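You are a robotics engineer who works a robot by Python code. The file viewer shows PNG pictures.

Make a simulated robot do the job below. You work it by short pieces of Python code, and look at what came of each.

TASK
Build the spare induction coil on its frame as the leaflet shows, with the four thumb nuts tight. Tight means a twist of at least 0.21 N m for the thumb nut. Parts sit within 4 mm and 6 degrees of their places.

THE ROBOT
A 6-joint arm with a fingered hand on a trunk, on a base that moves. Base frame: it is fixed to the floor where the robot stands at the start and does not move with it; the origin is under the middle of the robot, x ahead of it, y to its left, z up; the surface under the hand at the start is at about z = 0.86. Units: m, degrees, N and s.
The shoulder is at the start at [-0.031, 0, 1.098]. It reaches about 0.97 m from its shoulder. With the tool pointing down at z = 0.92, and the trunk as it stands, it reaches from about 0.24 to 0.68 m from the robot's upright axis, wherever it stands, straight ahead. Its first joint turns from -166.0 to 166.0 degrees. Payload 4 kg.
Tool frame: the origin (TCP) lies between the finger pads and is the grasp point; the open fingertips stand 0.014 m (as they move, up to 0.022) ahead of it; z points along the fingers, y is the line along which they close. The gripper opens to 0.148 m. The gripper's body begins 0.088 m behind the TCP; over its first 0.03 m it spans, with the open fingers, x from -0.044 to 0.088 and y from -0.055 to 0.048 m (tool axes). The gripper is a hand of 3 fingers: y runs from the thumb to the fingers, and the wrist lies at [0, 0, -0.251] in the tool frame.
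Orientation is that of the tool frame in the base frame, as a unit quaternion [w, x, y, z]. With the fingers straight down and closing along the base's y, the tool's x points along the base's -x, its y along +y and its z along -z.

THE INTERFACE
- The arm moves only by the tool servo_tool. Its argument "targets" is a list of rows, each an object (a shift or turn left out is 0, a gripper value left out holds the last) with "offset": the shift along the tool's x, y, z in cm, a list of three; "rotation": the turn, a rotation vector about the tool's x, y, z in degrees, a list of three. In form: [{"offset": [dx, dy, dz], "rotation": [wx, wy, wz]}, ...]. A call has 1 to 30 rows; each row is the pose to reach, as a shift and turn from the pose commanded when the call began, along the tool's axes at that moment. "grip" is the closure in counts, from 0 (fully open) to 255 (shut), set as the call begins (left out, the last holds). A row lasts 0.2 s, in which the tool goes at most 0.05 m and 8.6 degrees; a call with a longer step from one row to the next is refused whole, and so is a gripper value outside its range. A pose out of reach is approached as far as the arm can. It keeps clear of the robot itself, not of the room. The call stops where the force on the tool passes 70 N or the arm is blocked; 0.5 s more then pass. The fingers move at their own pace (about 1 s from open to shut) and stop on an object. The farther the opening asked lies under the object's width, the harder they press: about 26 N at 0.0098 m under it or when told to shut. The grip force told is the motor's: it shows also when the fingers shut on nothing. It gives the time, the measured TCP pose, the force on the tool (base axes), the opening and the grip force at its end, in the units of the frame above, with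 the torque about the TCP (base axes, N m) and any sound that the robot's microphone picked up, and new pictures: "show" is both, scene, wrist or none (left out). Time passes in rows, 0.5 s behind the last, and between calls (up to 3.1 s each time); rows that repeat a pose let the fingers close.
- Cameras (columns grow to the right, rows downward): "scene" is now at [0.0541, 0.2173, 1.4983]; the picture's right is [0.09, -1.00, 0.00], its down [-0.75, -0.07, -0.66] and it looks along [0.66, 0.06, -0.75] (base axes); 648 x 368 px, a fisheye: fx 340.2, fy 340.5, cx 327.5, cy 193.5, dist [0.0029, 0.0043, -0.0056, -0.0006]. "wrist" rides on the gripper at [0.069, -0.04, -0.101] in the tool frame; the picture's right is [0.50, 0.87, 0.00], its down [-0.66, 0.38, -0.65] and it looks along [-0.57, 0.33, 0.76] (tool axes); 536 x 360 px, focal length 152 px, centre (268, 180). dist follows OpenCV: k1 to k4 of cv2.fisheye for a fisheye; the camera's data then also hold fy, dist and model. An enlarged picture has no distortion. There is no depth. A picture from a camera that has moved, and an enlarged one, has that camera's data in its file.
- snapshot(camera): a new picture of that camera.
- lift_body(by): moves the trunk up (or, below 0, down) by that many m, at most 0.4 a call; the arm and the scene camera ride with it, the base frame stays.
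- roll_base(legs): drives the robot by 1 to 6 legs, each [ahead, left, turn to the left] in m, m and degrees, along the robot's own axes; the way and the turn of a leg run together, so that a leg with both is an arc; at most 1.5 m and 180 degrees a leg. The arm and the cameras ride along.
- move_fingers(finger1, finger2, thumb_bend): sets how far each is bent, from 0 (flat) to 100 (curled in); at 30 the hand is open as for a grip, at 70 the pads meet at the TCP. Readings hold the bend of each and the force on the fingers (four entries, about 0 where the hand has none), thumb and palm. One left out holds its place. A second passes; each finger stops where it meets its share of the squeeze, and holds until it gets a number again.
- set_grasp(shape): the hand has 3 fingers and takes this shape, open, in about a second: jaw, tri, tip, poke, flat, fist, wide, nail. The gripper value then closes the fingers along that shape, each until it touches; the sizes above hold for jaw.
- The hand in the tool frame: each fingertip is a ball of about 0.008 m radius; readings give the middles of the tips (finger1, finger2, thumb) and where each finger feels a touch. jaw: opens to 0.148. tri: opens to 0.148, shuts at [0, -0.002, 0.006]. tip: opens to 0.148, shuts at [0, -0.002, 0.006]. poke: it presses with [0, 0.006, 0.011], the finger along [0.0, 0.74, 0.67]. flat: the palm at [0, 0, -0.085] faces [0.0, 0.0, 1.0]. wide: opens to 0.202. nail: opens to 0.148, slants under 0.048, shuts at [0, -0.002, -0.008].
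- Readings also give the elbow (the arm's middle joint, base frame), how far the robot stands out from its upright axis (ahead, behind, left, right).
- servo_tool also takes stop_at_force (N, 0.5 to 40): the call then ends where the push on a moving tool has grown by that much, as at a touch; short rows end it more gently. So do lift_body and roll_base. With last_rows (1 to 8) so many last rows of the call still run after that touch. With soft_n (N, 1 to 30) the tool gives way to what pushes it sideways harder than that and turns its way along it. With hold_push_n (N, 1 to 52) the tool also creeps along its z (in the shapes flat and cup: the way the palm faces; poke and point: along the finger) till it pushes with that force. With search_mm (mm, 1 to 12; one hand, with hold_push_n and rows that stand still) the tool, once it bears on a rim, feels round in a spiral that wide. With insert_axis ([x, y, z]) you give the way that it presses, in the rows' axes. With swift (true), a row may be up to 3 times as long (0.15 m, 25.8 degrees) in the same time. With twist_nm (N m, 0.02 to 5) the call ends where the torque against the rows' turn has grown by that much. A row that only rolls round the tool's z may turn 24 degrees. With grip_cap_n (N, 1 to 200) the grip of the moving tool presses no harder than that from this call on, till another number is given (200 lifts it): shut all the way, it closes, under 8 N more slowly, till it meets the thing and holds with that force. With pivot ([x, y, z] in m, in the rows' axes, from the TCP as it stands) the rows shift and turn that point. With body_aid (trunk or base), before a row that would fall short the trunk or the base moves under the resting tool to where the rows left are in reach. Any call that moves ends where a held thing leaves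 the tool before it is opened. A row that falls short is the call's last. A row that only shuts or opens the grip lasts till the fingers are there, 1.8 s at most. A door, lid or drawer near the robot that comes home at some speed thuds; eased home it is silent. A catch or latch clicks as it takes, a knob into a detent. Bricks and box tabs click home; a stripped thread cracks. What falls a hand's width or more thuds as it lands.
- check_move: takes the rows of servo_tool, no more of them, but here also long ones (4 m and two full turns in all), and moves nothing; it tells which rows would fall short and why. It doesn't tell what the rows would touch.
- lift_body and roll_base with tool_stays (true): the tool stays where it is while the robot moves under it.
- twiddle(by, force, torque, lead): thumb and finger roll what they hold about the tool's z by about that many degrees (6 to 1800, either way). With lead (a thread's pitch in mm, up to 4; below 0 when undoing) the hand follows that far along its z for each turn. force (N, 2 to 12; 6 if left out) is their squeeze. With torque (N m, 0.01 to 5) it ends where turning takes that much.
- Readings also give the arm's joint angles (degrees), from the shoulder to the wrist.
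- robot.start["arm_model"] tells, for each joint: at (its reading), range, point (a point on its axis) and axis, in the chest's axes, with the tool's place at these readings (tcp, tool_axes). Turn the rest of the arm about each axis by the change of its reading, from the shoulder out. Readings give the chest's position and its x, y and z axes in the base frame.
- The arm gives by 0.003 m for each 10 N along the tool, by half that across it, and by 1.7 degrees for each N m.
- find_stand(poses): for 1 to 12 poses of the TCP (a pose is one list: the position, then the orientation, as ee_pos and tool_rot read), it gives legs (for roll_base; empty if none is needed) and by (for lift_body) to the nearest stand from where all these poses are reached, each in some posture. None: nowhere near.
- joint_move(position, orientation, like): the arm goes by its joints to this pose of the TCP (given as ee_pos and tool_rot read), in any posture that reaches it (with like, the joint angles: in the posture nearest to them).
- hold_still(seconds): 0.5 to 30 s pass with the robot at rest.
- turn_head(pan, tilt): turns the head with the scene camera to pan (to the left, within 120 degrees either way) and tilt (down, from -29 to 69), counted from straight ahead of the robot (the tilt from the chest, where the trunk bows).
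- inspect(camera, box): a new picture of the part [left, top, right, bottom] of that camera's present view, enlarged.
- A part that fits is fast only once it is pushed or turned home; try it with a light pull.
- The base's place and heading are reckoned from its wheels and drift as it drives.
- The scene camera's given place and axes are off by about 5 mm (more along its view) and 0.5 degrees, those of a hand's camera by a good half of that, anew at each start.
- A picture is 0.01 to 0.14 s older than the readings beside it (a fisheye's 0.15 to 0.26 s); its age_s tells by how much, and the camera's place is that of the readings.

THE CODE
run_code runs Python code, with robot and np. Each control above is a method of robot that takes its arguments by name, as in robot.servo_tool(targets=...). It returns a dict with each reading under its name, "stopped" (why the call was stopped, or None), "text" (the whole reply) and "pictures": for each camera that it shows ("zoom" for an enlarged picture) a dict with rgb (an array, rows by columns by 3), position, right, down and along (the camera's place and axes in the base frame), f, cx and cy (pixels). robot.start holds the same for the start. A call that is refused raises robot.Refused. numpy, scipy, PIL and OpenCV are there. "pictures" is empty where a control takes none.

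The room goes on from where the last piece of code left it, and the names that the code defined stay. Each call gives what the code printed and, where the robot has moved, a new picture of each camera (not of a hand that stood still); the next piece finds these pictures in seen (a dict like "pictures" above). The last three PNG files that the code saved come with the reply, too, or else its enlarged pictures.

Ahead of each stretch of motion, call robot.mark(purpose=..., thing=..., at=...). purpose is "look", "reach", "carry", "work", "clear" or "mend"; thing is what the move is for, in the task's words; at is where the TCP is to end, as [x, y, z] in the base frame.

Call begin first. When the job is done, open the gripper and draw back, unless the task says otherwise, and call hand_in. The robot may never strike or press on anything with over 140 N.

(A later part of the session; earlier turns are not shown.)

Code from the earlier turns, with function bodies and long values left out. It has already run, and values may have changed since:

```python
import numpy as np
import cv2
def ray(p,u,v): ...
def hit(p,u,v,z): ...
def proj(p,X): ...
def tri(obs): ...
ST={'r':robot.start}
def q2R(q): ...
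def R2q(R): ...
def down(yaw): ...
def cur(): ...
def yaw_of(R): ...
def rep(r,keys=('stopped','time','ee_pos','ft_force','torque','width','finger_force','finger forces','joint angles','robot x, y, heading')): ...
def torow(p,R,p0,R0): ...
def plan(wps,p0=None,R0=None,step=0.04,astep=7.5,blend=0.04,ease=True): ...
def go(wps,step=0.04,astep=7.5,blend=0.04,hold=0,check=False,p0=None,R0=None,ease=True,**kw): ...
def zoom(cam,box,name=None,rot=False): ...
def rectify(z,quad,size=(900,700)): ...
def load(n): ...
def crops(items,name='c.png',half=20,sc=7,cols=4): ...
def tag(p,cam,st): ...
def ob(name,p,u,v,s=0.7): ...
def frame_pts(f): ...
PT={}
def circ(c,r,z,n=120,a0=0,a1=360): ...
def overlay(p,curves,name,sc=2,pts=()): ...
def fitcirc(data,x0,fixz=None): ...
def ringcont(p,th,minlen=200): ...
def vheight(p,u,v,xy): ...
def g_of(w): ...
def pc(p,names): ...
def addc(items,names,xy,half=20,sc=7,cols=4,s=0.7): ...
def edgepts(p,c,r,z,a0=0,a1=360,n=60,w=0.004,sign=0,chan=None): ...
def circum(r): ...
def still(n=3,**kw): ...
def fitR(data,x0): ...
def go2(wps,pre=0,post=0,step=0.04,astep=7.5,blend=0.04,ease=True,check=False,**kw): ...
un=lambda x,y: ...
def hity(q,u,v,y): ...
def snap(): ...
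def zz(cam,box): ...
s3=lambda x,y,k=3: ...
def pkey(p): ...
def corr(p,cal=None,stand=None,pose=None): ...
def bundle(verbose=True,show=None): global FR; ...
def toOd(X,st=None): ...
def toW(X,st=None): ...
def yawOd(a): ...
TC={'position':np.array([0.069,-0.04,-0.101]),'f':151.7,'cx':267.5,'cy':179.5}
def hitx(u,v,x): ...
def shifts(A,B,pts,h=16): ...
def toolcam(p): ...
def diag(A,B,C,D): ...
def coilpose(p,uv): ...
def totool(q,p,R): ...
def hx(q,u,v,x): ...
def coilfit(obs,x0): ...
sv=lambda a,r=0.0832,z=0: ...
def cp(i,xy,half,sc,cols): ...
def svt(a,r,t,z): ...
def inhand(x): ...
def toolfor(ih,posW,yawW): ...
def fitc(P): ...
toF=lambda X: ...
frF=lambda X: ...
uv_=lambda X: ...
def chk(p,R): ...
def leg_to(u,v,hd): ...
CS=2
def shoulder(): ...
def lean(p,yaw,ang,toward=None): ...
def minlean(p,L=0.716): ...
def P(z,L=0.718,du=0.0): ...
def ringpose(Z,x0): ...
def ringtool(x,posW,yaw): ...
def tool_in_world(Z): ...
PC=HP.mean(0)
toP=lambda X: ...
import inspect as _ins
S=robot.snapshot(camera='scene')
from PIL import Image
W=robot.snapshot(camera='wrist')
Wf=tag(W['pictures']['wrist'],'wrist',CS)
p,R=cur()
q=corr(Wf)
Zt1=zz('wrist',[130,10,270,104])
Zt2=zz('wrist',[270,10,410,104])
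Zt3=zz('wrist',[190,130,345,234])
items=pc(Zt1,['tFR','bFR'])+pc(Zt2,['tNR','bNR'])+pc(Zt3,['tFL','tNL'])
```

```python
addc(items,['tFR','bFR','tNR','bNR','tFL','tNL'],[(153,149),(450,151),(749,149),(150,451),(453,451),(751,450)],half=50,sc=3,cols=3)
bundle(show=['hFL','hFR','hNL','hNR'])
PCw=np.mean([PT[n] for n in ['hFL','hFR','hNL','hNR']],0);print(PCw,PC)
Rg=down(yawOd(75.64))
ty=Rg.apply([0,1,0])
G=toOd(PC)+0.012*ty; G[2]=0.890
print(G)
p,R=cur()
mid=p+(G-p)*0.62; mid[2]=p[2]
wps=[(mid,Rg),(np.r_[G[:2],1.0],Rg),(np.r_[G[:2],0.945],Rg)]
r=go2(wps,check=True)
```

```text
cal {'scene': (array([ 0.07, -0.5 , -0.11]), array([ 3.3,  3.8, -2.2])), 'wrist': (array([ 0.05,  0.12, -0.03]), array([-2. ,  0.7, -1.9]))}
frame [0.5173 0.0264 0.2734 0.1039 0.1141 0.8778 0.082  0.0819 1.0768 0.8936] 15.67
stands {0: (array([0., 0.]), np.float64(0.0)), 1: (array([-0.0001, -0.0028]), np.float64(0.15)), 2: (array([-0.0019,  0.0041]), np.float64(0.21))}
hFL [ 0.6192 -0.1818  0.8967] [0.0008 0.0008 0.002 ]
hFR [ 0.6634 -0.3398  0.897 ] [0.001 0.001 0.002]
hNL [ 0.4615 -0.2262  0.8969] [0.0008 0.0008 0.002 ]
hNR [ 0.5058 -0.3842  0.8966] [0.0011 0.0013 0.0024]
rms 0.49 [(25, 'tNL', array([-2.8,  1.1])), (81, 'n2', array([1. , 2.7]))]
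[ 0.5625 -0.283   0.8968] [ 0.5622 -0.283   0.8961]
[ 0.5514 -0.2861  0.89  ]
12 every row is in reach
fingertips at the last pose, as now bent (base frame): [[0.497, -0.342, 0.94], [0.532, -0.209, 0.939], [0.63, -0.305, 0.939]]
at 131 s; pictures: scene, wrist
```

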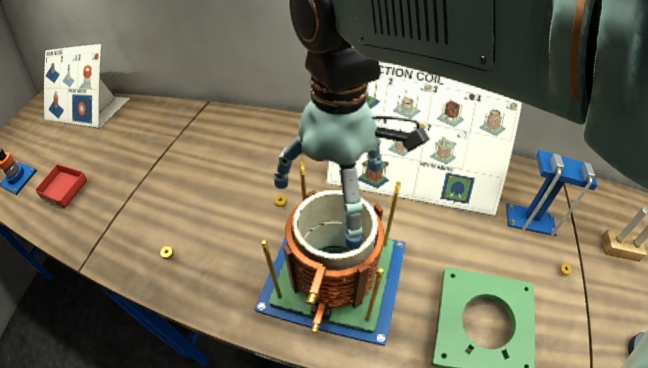

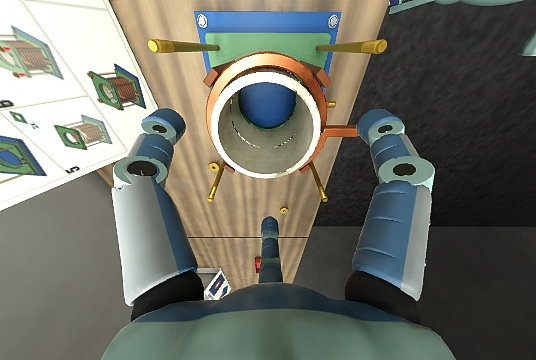

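```python
robot.mark(purpose='reach',thing='top plate',at=[float(x) for x in G])
r=go2(wps,grip=235)
print(r['text'])
```

```text
stopped: None | time: 133.9 | ee_pos: [0.5544, -0.2844, 0.946] | ft_force: [-0.6, 0.3, 0.7] | torque: [-0.01, 0.02, 0.01] | width: 0.0132 | finger_force: 5.9 | finger forces: [0.1, 0.0, 0.1, 0.1, 0.0, 0.0] | joint angles: [12.1, -6.5, 0.0, 138.1, 3.3, 38.9, -154.3] | robot x, y, heading: [0.2944, -0.3447, 25.6] | yaw 75.5 z-axis [ 0.  0. -1.]
    joints allow a turn about the tool's z of : [320.0, -10.0]
    stops so far : 1
time: 133.9
ee_pos: [0.5544, -0.2844, 0.946]
tool_rot: [0.0, -0.612, 0.791, 0.0]
ft_force: [-0.6, 0.3, 0.7]
torque: [-0.01, 0.02, 0.01]
width: 0.0132
finger_force: 5.9
shape: jaw
bend: [71.0, 71.0, 66.0]
finger forces: [0.1, 0.0, 0.1, 0.1, 0.0, 0.0]
fingertips: [[0.0056, 0.0024, 0.0026], [-0.0074, 0.0029, 0.0027], [-0.0006, -0.0111, 0.0039]]
joint angles: [12.1, -6.5, 0.0, 138.1, 3.3, 38.9, -154.3]
elbow: [0.3111, -0.3357, 1.4401]
joints allow a turn about the tool's z of: [320.0, -10.0]
trunk travel left (down, up): [-0.222, 0.094]
robot x, y, heading: [0.2944, -0.3447, 25.6]
stands out: [0.319, 0.303, 0.332, 0.26]
chest position: [0.2342, -0.3745, 1.0755]
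chest axes: [[0.8878, 0.4279, -0.1697], [-0.4342, 0.9008, 0.0], [0.1529, 0.0737, 0.9855]]
head pan, tilt: [5.2, 48.5]
stops so far: 1
at 134 s; pictures: scene, wrist
```

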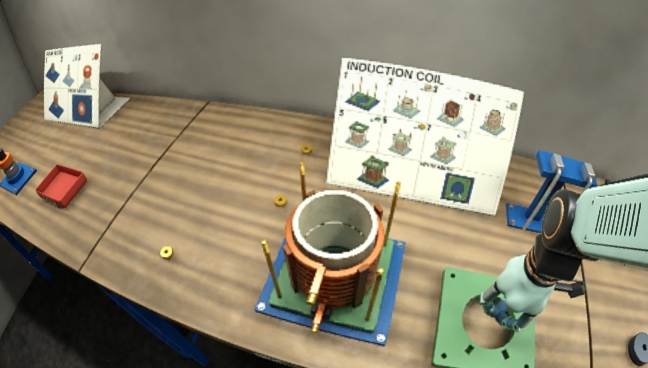

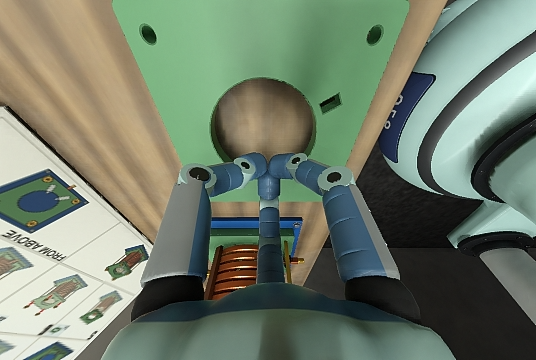

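```python
Sa,Wa=snap()
Zh1=zz('wrist',[110,0,260,100]); Zh2=zz('wrist',[280,0,430,100]); Zh3=zz('wrist',[185,60,355,174])
items=pc(Zh1,['hFR'])+pc(Zh2,['hNR'])
crops(items,'c.png',half=60,sc=3,cols=2)
overlay(Zh3,[circ(PC,0.055)] if len(_ins.signature(circ).parameters)<=3 else [],'a.png',2)
r=robot.check_move(targets=[{'offset':[0,0,0]}]);print(r['text'])
```

```text
every row is in reach
fingertips at the last pose, as now bent (base frame): [[0.549, -0.29, 0.942], [0.552, -0.278, 0.942], [0.564, -0.288, 0.941]]
at 134 s; pictures: scene, wrist, c.png, a.png
```

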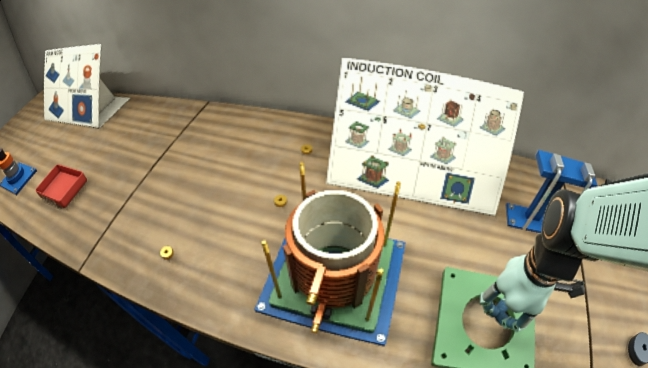

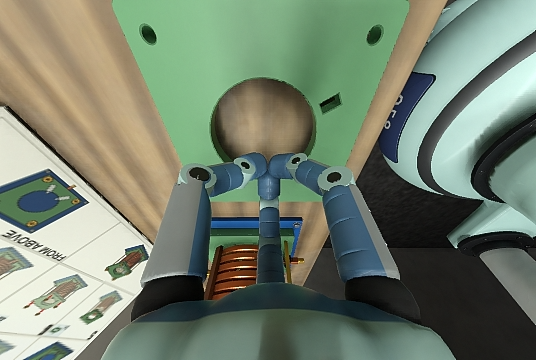

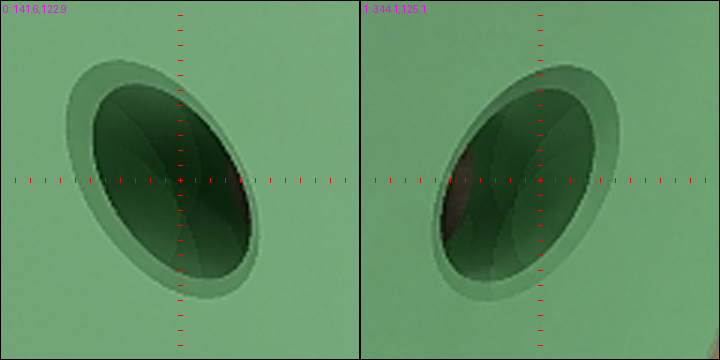

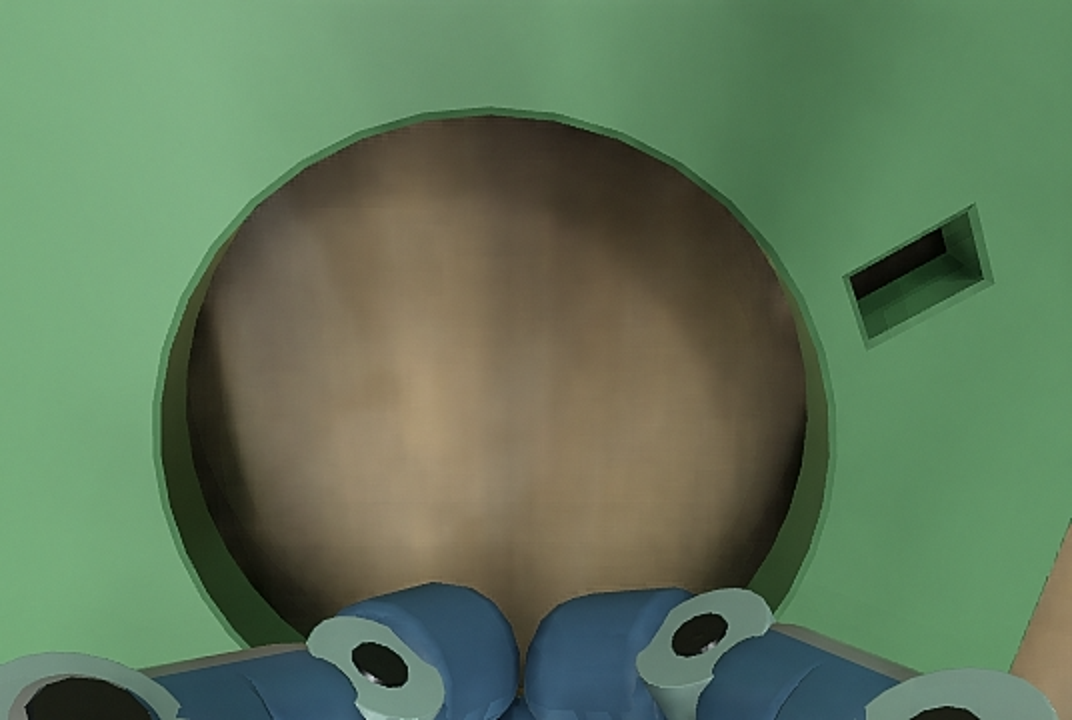

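```python
addc(items,['hFR','hNR'],[(162,179),(526,183)],half=60,sc=3,cols=2)
q=corr(Zh1);u0,v0=items[0][1:]
def h_(x,y): return hit(q,u0+(x-180)/3,v0+(y-180)/3,0.8965)
print('chamfer outer',np.linalg.norm(h_(66,130)-h_(259,230)),np.linalg.norm(h_(120,60)-h_(205,298)),'inner',np.linalg.norm(h_(93,140)-h_(251,225)),np.linalg.norm(h_(135,84)-h_(205,278)))
bundle(show=['hFL','hFR','hNL','hNR'])
PC=np.mean([PT[n] for n in ['hFL','hFR','hNL','hNR']],0)
G=toOd(PC)+0.012*ty; G[2]=0.8905
print(G)
p,R=cur()
r=go2([(G+[0.0014,0.0012,0.0013],Rg)],step=0.02,stop_at_force=8)
if not r['stopped']:
    robot.mark(purpose='reach',thing='top plate',at=[float(x) for x in G])
    r=rep(robot.move_fingers(finger1=30,finger2=30,thumb_bend=30));print(r['bend'],r['fingertips'])
```

```text
chamfer outer 0.01156968739464559 0.011610898483645691 inner 0.009486602083431488 0.009470264595011787
cal {'scene': (array([ 0.08, -0.51, -0.13]), array([ 3.4,  4. , -1.6])), 'wrist': (array([ 0.04,  0.14, -0.04]), array([-2. ,  0.5, -1.5]))}
frame [0.5174 0.0266 0.2737 0.1038 0.114  0.8775 0.082  0.0819 1.0765 0.8933] 15.68
stands {0: (array([0., 0.]), np.float64(0.0)), 1: (array([-0.0002, -0.0028]), np.float64(0.16)), 2: (array([-0.0019,  0.0042]), np.float64(0.2))}
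hFL [ 0.6194 -0.1815  0.8965] [0.0008 0.0008 0.002 ]
hFR [ 0.6637 -0.3395  0.8968] [0.0009 0.0008 0.0019]
hNL [ 0.4618 -0.2259  0.8966] [0.0008 0.0008 0.0019]
hNR [ 0.5061 -0.3837  0.8964] [0.0009 0.0009 0.0019]
rms 0.49 [(25, 'tNL', array([-2.8,  1.1])), (81, 'n2', array([1. , 2.7]))]
[ 0.5521 -0.2858  0.8905]
stopped: None | time: 136.4 | ee_pos: [0.5514, -0.2854, 0.8908] | ft_force: [1.0, 0.0, 0.4] | torque: [0.0, -0.03, 0.01] | width: 0.0108 | finger_force: 0.0 | finger forces: [0.0, 0.1, 0.0, 0.1, 0.0, 0.0] | joint angles: [11.5, 1.4, 0.0, 141.6, 4.2, 27.4, -154.8] | robot x, y, heading: [0.2944, -0.3447, 25.6] | yaw 75.5 z-axis [ 0.  0. -1.]
    joints allow a turn about the tool's z of : [320.0, -10.0]
    stops so far : 1
stopped: None | time: 137.7 | ee_pos: [0.5519, -0.285, 0.8927] | ft_force: [-1.1, -0.9, 7.9] | torque: [0.14, 0.33, -0.1] | width: 0.0672 | finger_force: 22.2 | finger forces: [13.6, 14.1, 0.1, 0.0, 17.0, 0.0] | joint angles: [11.6, 1.1, 0.0, 141.4, 4.6, 28.1, -155.2] | robot x, y, heading: [0.2944, -0.3447, 25.6] | yaw 75.5 z-axis [-0.001  0.002 -1.   ]
    mean force : [1.41, -0.85, 3.82]
    touch : [[0.0448, 0.0249, 0.0003], [-0.0431, 0.0235, -0.0001], [-0.0004, -0.0662, 0.001]]
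    stops so far : 1
[53.0, 55.0, 43.0] [[0.033, 0.0166, 0.0115], [-0.0301, 0.0146, 0.0101], [0.0004, -0.0593, 0.0096]]
at 138 s; pictures: scene, wrist
```

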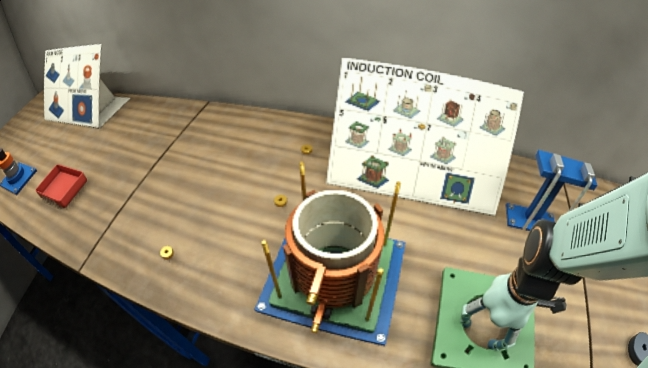

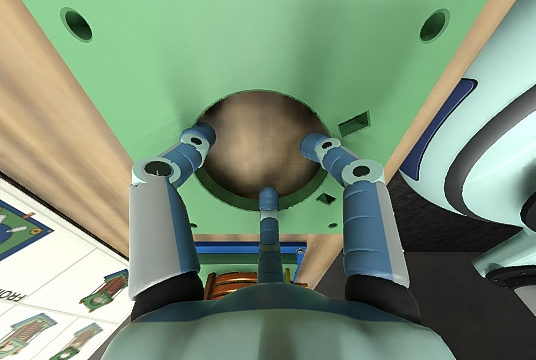

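```python
Sb,Wb=snap()
Zg1=zz('wrist',[125,100,245,220]); Image.fromarray(Zg1['rgb']).resize((1072,720),Image.LANCZOS).save('a.png')
Zg2=zz('scene',[445,280,555,355]); Image.fromarray(Zg2['rgb']).resize((1296,736),Image.LANCZOS).save('b.png')
Zg3=zz('wrist',[220,160,320,260]); Image.fromarray(Zg3['rgb']).resize((1072,720),Image.LANCZOS).save('c.png')
```

```text
at 138 s; pictures: a.png, b.png, c.png
```

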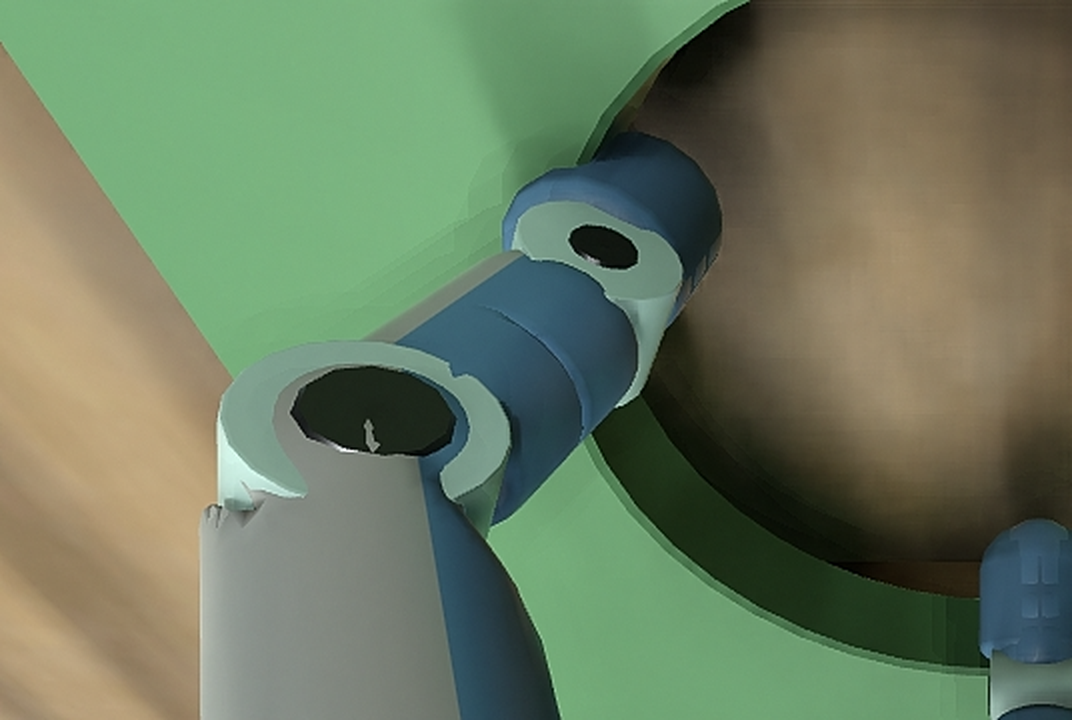

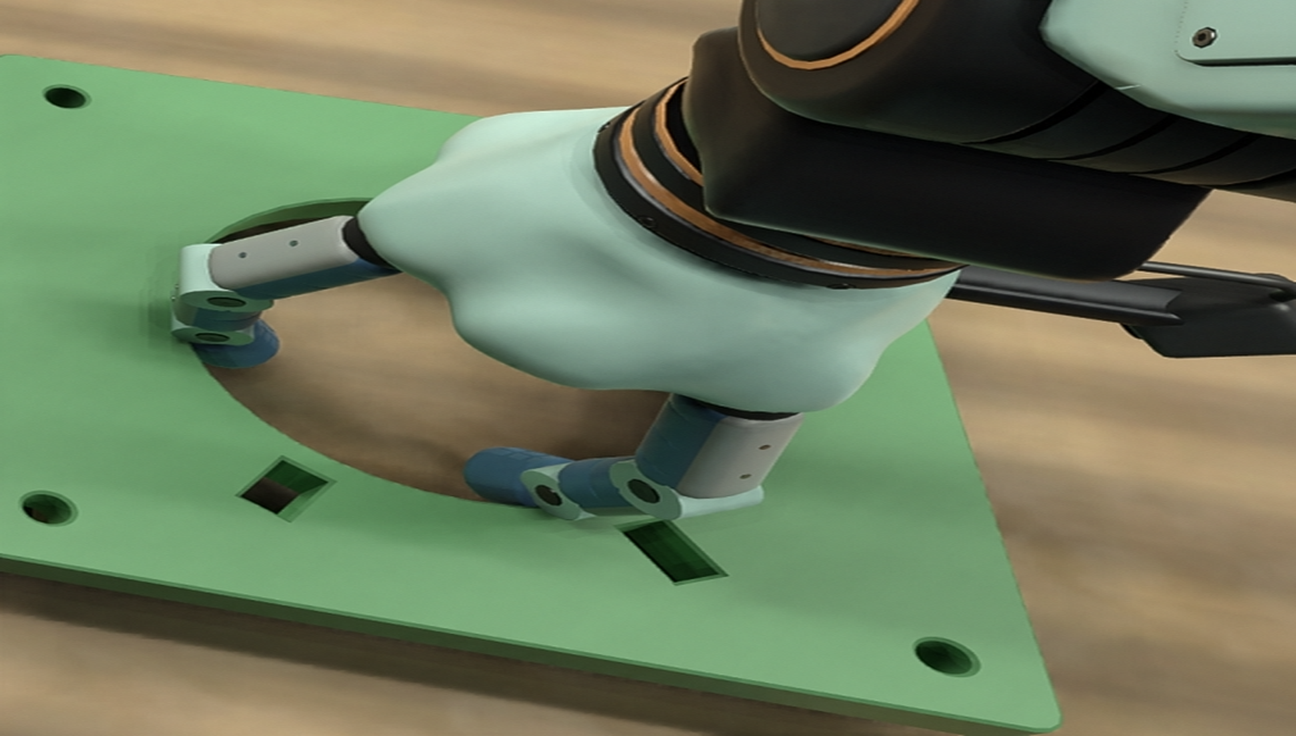

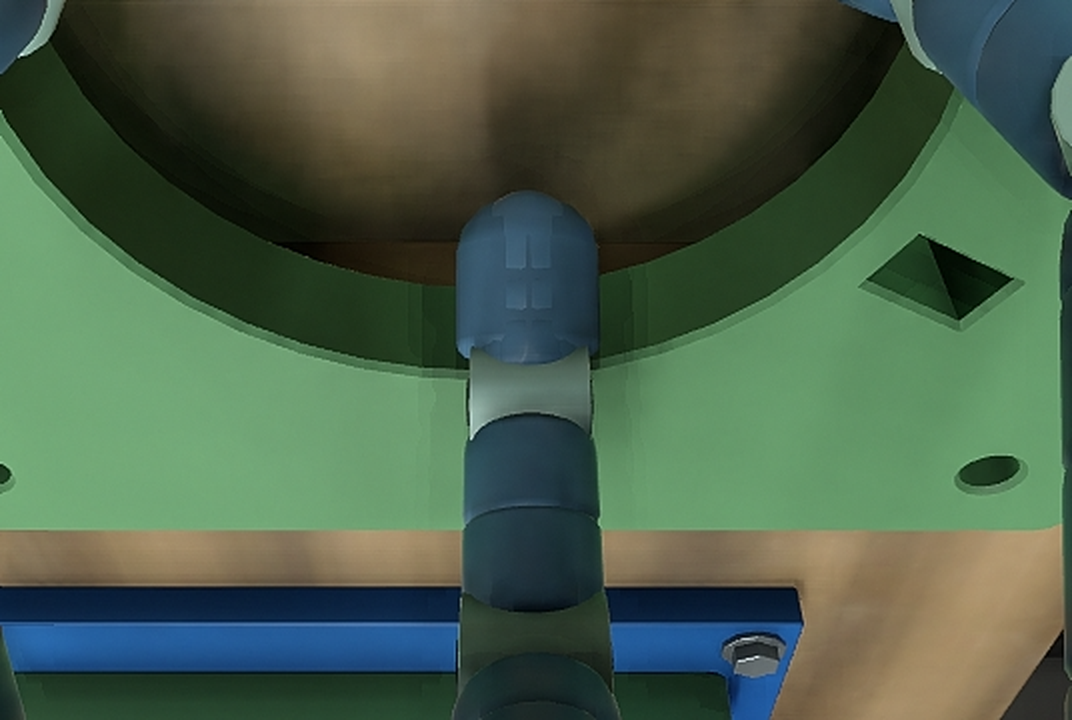

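```python
robot.mark(purpose='carry',thing='top plate',at=[0.508,0.024,1.05])
rows=[{'offset':[0,0,-z]} for z in [0.2,0.4,0.6,0.8,1.0,1.2,1.2,1.2]]
r=rep(robot.servo_tool(targets=rows));print(r['bend'],r['fingertips'])
```

```text
stopped: None | time: 139.7 | ee_pos: [0.5538, -0.2857, 0.9043] | ft_force: [2.1, -0.2, 2.6] | torque: [0.16, 0.14, 0.14] | width: 0.0737 | finger_force: 16.8 | finger forces: [10.6, 11.0, 0.0, 0.1, 11.4, 0.0] | joint angles: [11.9, -0.6, 0.0, 140.8, 4.5, 30.3, -155.6] | robot x, y, heading: [0.2944, -0.3447, 25.6] | yaw 75.7 z-axis [-0.001  0.004 -1.   ]
    mean force : [2.06, -0.77, 2.23]
    touch : [[0.0422, 0.0281, 0.0119], [-0.042, 0.0257, 0.0113], [-0.002, -0.0668, 0.011]]
    joints allow a turn about the tool's z of : [320.0, -10.0]
    stops so far : 1
[50.0, 51.0, 42.0] [[0.0357, 0.0214, 0.0106], [-0.0354, 0.0204, 0.012], [0.0004, -0.0593, 0.0096]]
at 140 s; pictures: scene, wrist
```

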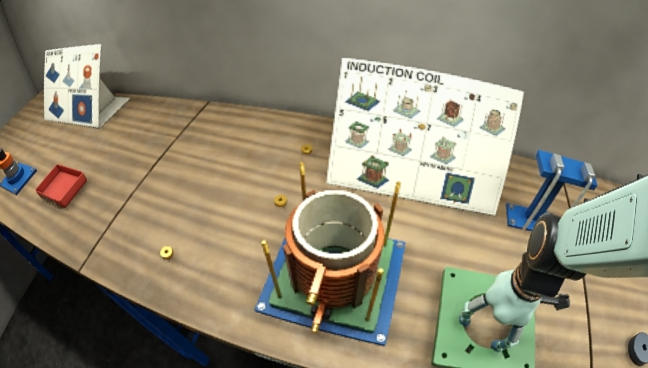

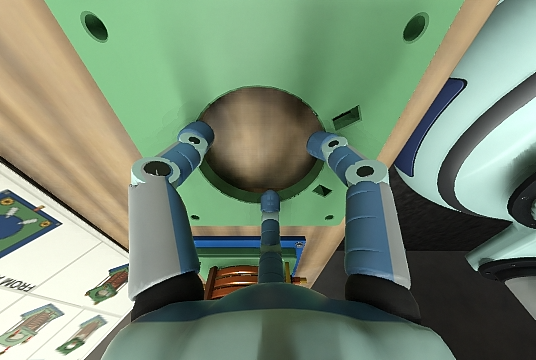

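```python
robot.mark(purpose='mend',thing='top plate',at=[0.563,-0.289,0.894])
r=rep(robot.set_grasp(shape='flat'));print(r['bend'],r['fingertips'])
```

```text
stopped: None | time: 140.6 | ee_pos: [0.5524, -0.2853, 0.9022] | ft_force: [-1.4, -0.9, -0.5] | torque: [-0.01, 0.0, 0.0] | width: 0.0001 | finger_force: 0.0 | finger forces: [0.0, 0.0, 0.0, 0.0, 0.1, 0.1] | joint angles: [11.7, -0.5, 0.0, 141.0, 4.0, 30.0, -154.8] | robot x, y, heading: [0.2944, -0.3447, 25.6] | yaw 75.5 z-axis [ 0.  0. -1.]
    stops so far : 1
[59.0, 60.0, 79.0] [[0.0166, 0.0137, 0.0143], [-0.017, 0.0093, 0.0154], [0.0, 0.0299, -0.0083]]
at 141 s; pictures: scene, wrist
```

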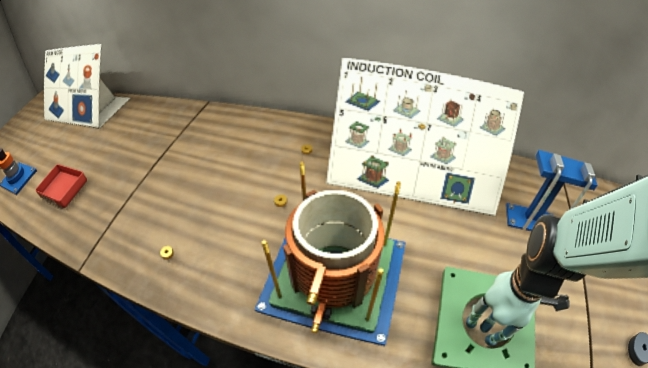

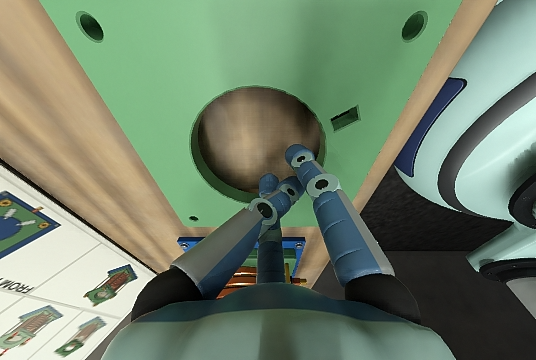

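```python
Sc,Wc=snap()
def holefit(box,zguess=0.8965,show=None):
    Z=zz('wrist',box);return Z
Zi1=zz('wrist',[55,0,145,60]); Zi2=zz('wrist',[375,0,465,60])
def ell(Z,thr=None,name=None):
    """centre of the dark inner ellipse of a hole and its outline"""
    g=cv2.GaussianBlur(np.array(Z['rgb'],np.uint8)[:,:,1],(0,0),1.2).astype(float)
    bg=np.median(g);m=(g<(thr or 0.72)*bg).astype(np.uint8)
    n,l,s,c=cv2.connectedComponentsWithStats(m)
    H,Wd=g.shape
    cand=[i for i in range(1,n) if s[i,0]>0 and s[i,1]>0 and s[i,0]+s[i,2]<Wd and s[i,1]+s[i,3]<H]
    i=max(cand,key=lambda i:s[i,4])
    cs,_=cv2.findContours((l==i).astype(np.uint8),cv2.RETR_EXTERNAL,cv2.CHAIN_APPROX_NONE)
    return max(cs,key=len)[:,0,:].astype(float)
def hole_at(Z,z,q=None):
    q=q or corr(Z);e=ell(Z);P=np.array([hit(q,u,v,z) for u,v in e])[:,:2]
    A=np.c_[2*P,np.ones(len(P))];s=np.linalg.lstsq(A,(P**2).sum(1),rcond=None)[0];rr=np.sqrt(s[2]+s[0]**2+s[1]**2)
    return s[:2],rr,np.std(np.linalg.norm(P-s[:2],axis=1))
a=hole_at(Zi1,0.8955);b=hole_at(Zi2,0.8955);print(a,b,np.linalg.norm(a[0]-b[0]))
d=a[0]-b[0];yawp=np.degrees(np.arctan2(d[1],d[0]));n_=np.array([-d[1],d[0]])/np.linalg.norm(d)
c=(a[0]+b[0])/2+0.082*n_;print('centre',c,'yaw',yawp,'PC',PC)
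p,R=cur();print('plate centre in tool',R.inv().apply(toOd(np.r_[c,0.8965])-p))
Image.fromarray(zz('wrist',[160,120,380,300])['rgb']).resize((1072,720),Image.LANCZOS).save('a.png')
Image.fromarray(zz('scene',[440,275,560,360])['rgb']).resize((1296,736),Image.LANCZOS).save('b.png')
```

```text
(array([ 0.664 , -0.3386]), np.float64(0.004775591500825844), np.float64(3.0316659260674188e-05)) (array([ 0.507 , -0.3835]), np.float64(0.004748695228353001), np.float64(0.00016267332968059896)) 0.16336940466553534
centre [ 0.563  -0.2822] yaw 15.950113953228659 PC [ 0.5628 -0.2826  0.8966]
plate centre in tool [ 0.0001 -0.0119  0.0057]
at 141 s; pictures: a.png, b.png
```

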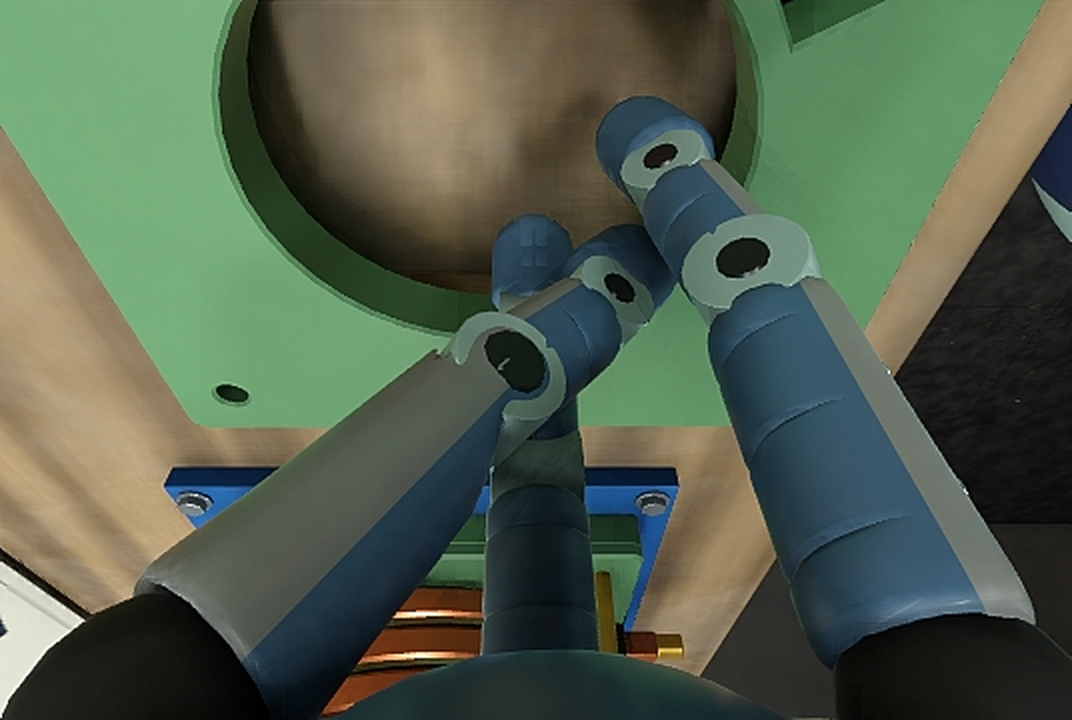

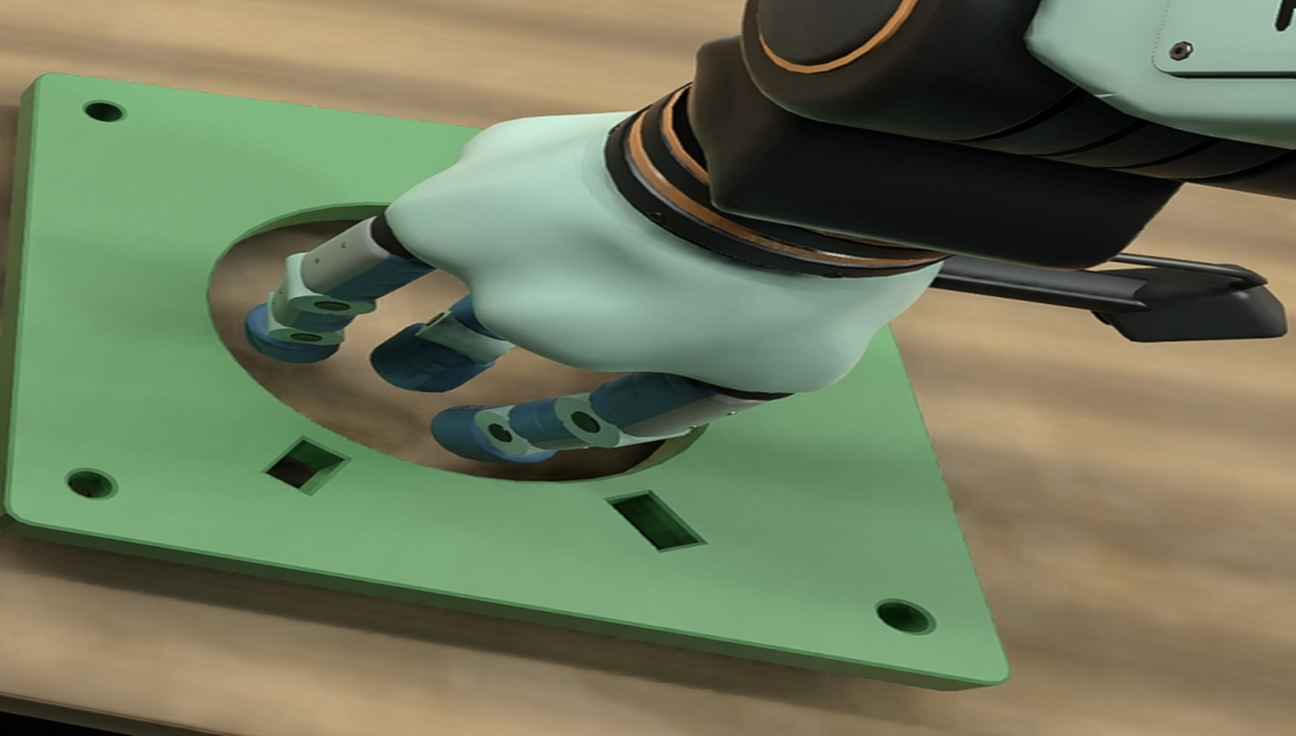

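```python
robot.mark(purpose='mend',thing='top plate',at=[0.5524,-0.2853,0.8915])
r=rep(robot.servo_tool(targets=[{'offset':[0,0,0.55]},{'offset':[0,0,1.05]}],stop_at_force=6))
print(r['bend'],r['fingertips'])
if not r['stopped']:
    r=rep(robot.move_fingers(thumb_bend=47));print(r['bend'],r['fingertips'])
```

```text
stopped: None | time: 141.4 | ee_pos: [0.553, -0.2859, 0.8926] | ft_force: [0.5, 0.3, 0.4] | torque: [0.02, 0.03, 0.02] | width: 0.0001 | finger_force: 0.2 | finger forces: [0.1, 0.1, 0.0, 0.1, 0.0, 0.0] | joint angles: [11.7, 1.1, 0.0, 141.5, 4.2, 27.9, -155.0] | robot x, y, heading: [0.2944, -0.3447, 25.6] | yaw 75.5 z-axis [ 0.  0. -1.]
    joints allow a turn about the tool's z of : [320.0, -10.0]
    stops so far : 1
[61.0, 61.0, 76.0] [[0.0124, 0.0115, 0.0143], [-0.0149, 0.0084, 0.0142], [0.0001, 0.0338, -0.0114]]
stopped: None | time: 142.6 | ee_pos: [0.5531, -0.2859, 0.8928] | ft_force: [-0.9, -0.5, 0.6] | torque: [-0.02, 0.0, -0.02] | width: 0.0055 | finger_force: 0.0 | finger forces: [0.0, 0.1, 0.0, 0.0, 0.1, 0.0] | joint angles: [11.7, 1.1, 0.0, 141.5, 4.2, 27.9, -155.0] | robot x, y, heading: [0.2944, -0.3447, 25.6] | yaw 75.5 z-axis [ 0.  0. -1.]
    mean force : [0.04, 0.04, 0.03]
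    stops so far : 1
[61.0, 61.0, 91.0] [[0.0124, 0.0115, 0.0143], [-0.0149, 0.0084, 0.0142], [-0.0001, -0.0029, 0.0082]]
at 143 s; pictures: scene, wrist
```

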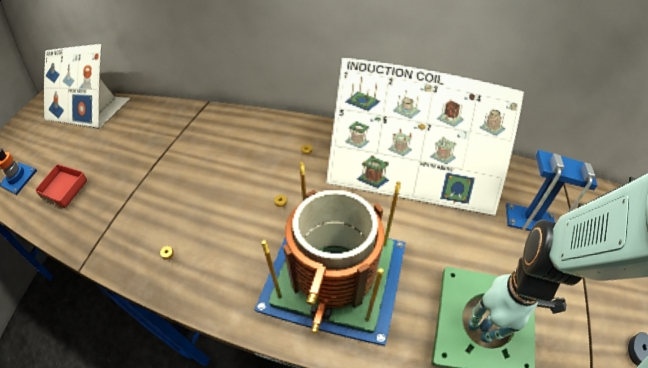

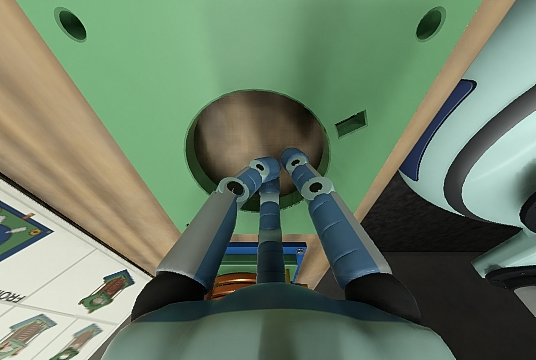

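```python
r=robot.check_move(targets=[{'offset':[0,0,0]}]);print(r['text'])
print(ST['r']['text'])
Image.fromarray(zz('wrist',[160,120,380,300])['rgb']).resize((1072,720),Image.LANCZOS).save('a.png')
Image.fromarray(zz('scene',[440,275,560,360])['rgb']).resize((1296,736),Image.LANCZOS).save('b.png')
```

```text
every row is in reach
fingertips at the last pose, as now bent (base frame): [[0.537, -0.294, 0.877], [0.548, -0.269, 0.878], [0.555, -0.286, 0.884]]
time: 142.6
ee_pos: [0.5531, -0.2859, 0.8928]
tool_rot: [0.0, -0.612, 0.791, 0.0]
ft_force: [-0.9, -0.5, 0.6]
mean force: [0.04, 0.04, 0.03]
torque: [-0.02, 0.0, -0.02]
width: 0.0055
finger_force: 0.0
shape: fingers
bend: [61.0, 61.0, 91.0]
finger forces: [0.0, 0.1, 0.0, 0.0, 0.1, 0.0]
fingertips: [[0.0124, 0.0115, 0.0143], [-0.0149, 0.0084, 0.0142], [-0.0001, -0.0029, 0.0082]]
joint angles: [11.7, 1.1, 0.0, 141.5, 4.2, 27.9, -155.0]
elbow: [0.3602, -0.3236, 1.4297]
trunk travel left (down, up): [-0.222, 0.094]
robot x, y, heading: [0.2944, -0.3447, 25.6]
stands out: [0.316, 0.303, 0.332, 0.26]
chest position: [0.2343, -0.3745, 1.0755]
chest axes: [[0.8877, 0.4279, -0.1698], [-0.4342, 0.9008, 0.0], [0.153, 0.0737, 0.9855]]
head pan, tilt: [5.2, 48.5]
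stops so far: 1
at 143 s; pictures: scene, wrist, a.png, b.png
```

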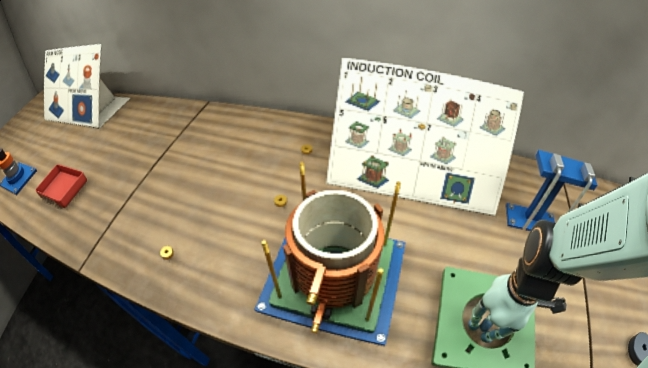

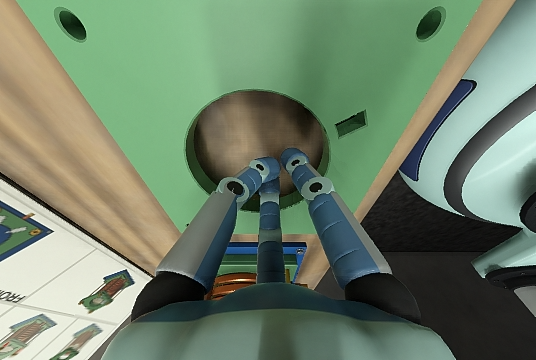

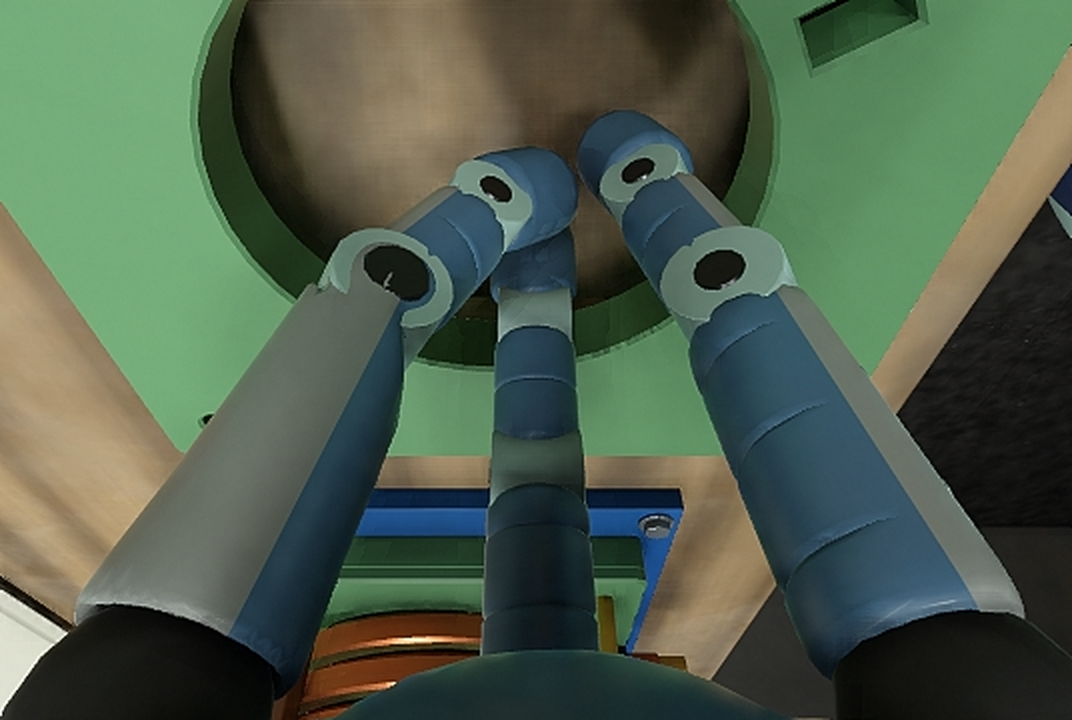

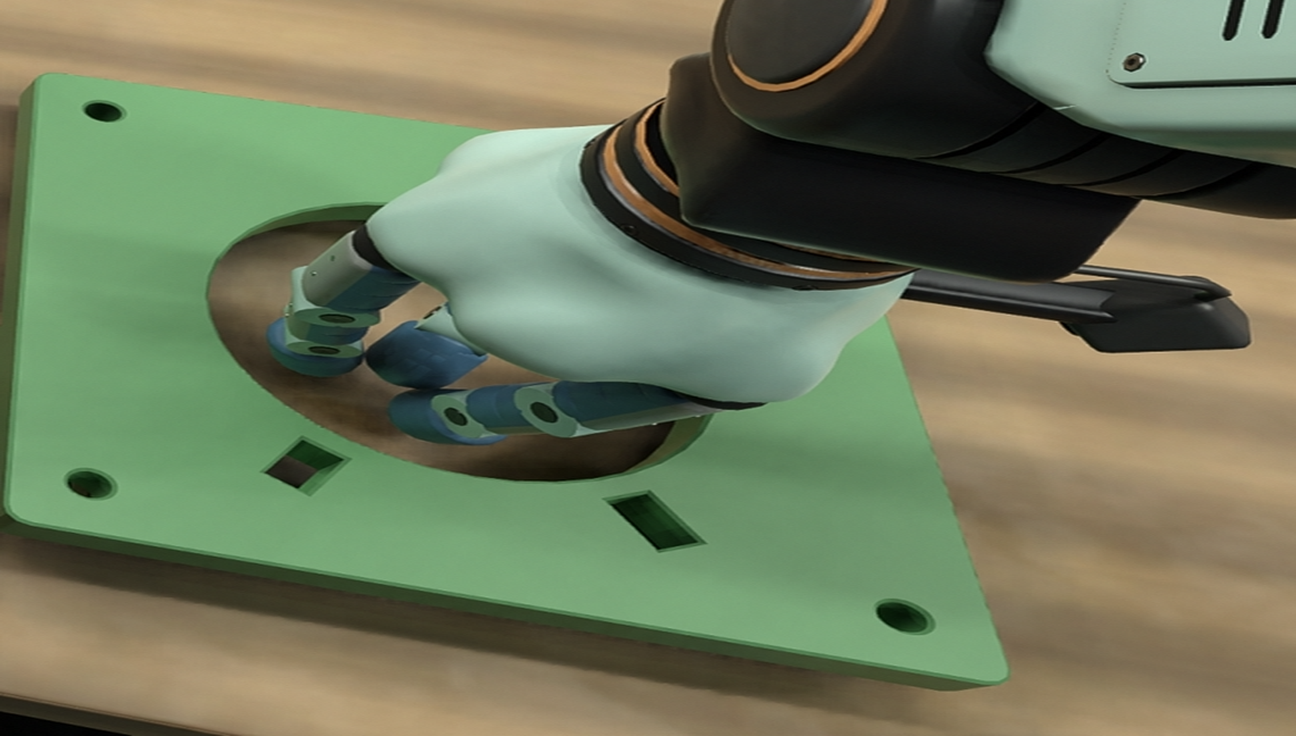

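```python
r=rep(robot.move_fingers(thumb_bend=46));print(r['bend'],r['fingertips'])
```

```text
stopped: None | time: 143.9 | ee_pos: [0.5531, -0.2859, 0.8928] | ft_force: [-0.3, -0.2, 0.0] | torque: [0.0, 0.01, 0.01] | width: 0.0475 | finger_force: 0.0 | finger forces: [0.0, 0.0, 0.0, 0.0, 0.1, 0.0] | joint angles: [11.7, 1.1, 0.0, 141.5, 4.2, 27.9, -155.0] | robot x, y, heading: [0.2944, -0.3447, 25.6] | yaw 75.5 z-axis [ 0.  0. -1.]
    mean force : [-0.14, 0.0, 0.02]
    stops so far : 1
[61.0, 61.0, 40.0] [[0.0124, 0.0115, 0.0143], [-0.0149, 0.0084, 0.0142], [0.0001, -0.048, 0.0058]]
at 144 s; pictures: scene, wrist
```

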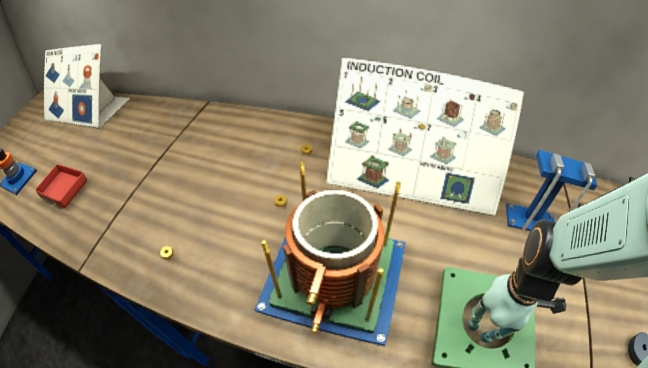

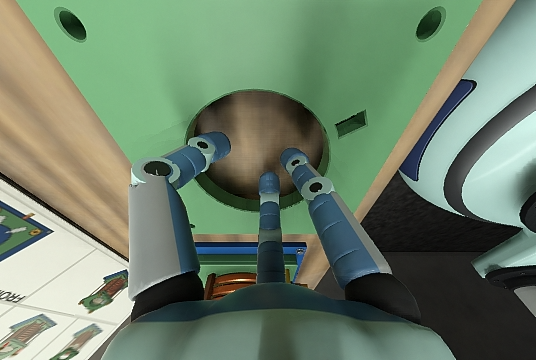

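```python
r=rep(robot.move_fingers(finger1=8,finger2=8,thumb_bend=15));print(r['bend'],r['fingertips'])
Image.fromarray(zz('wrist',[130,90,410,280])['rgb']).resize((1072,720),Image.LANCZOS).save('a.png')
Image.fromarray(zz('scene',[440,275,560,360])['rgb']).resize((1296,736),Image.LANCZOS).save('b.png')
```

```text
stopped: None | time: 145.2 | ee_pos: [0.5541, -0.286, 0.893] | ft_force: [0.4, -1.7, 4.0] | torque: [0.26, 0.3, -0.25] | width: 0.0757 | finger_force: 20.9 | finger forces: [11.4, 13.9, 0.0, 0.1, 15.4, 0.1] | joint angles: [11.9, 1.2, 0.0, 141.1, 5.0, 28.4, -155.7] | robot x, y, heading: [0.2945, -0.3448, 25.6] | yaw 75.2 z-axis [-0.005  0.004 -1.   ]
    mean force : [-1.31, -1.08, 2.26]
    touch : [[0.0361, 0.0231, -0.0004], [-0.0351, 0.0238, 0.0002], [-0.0038, -0.0759, 0.0033]]
    stops so far : 1
[52.0, 55.0, 41.0] [[0.029, 0.0167, 0.0168], [-0.0262, 0.015, 0.0158], [-0.0001, -0.0681, 0.0039]]
at 145 s; pictures: scene, wrist, a.png, b.png
```

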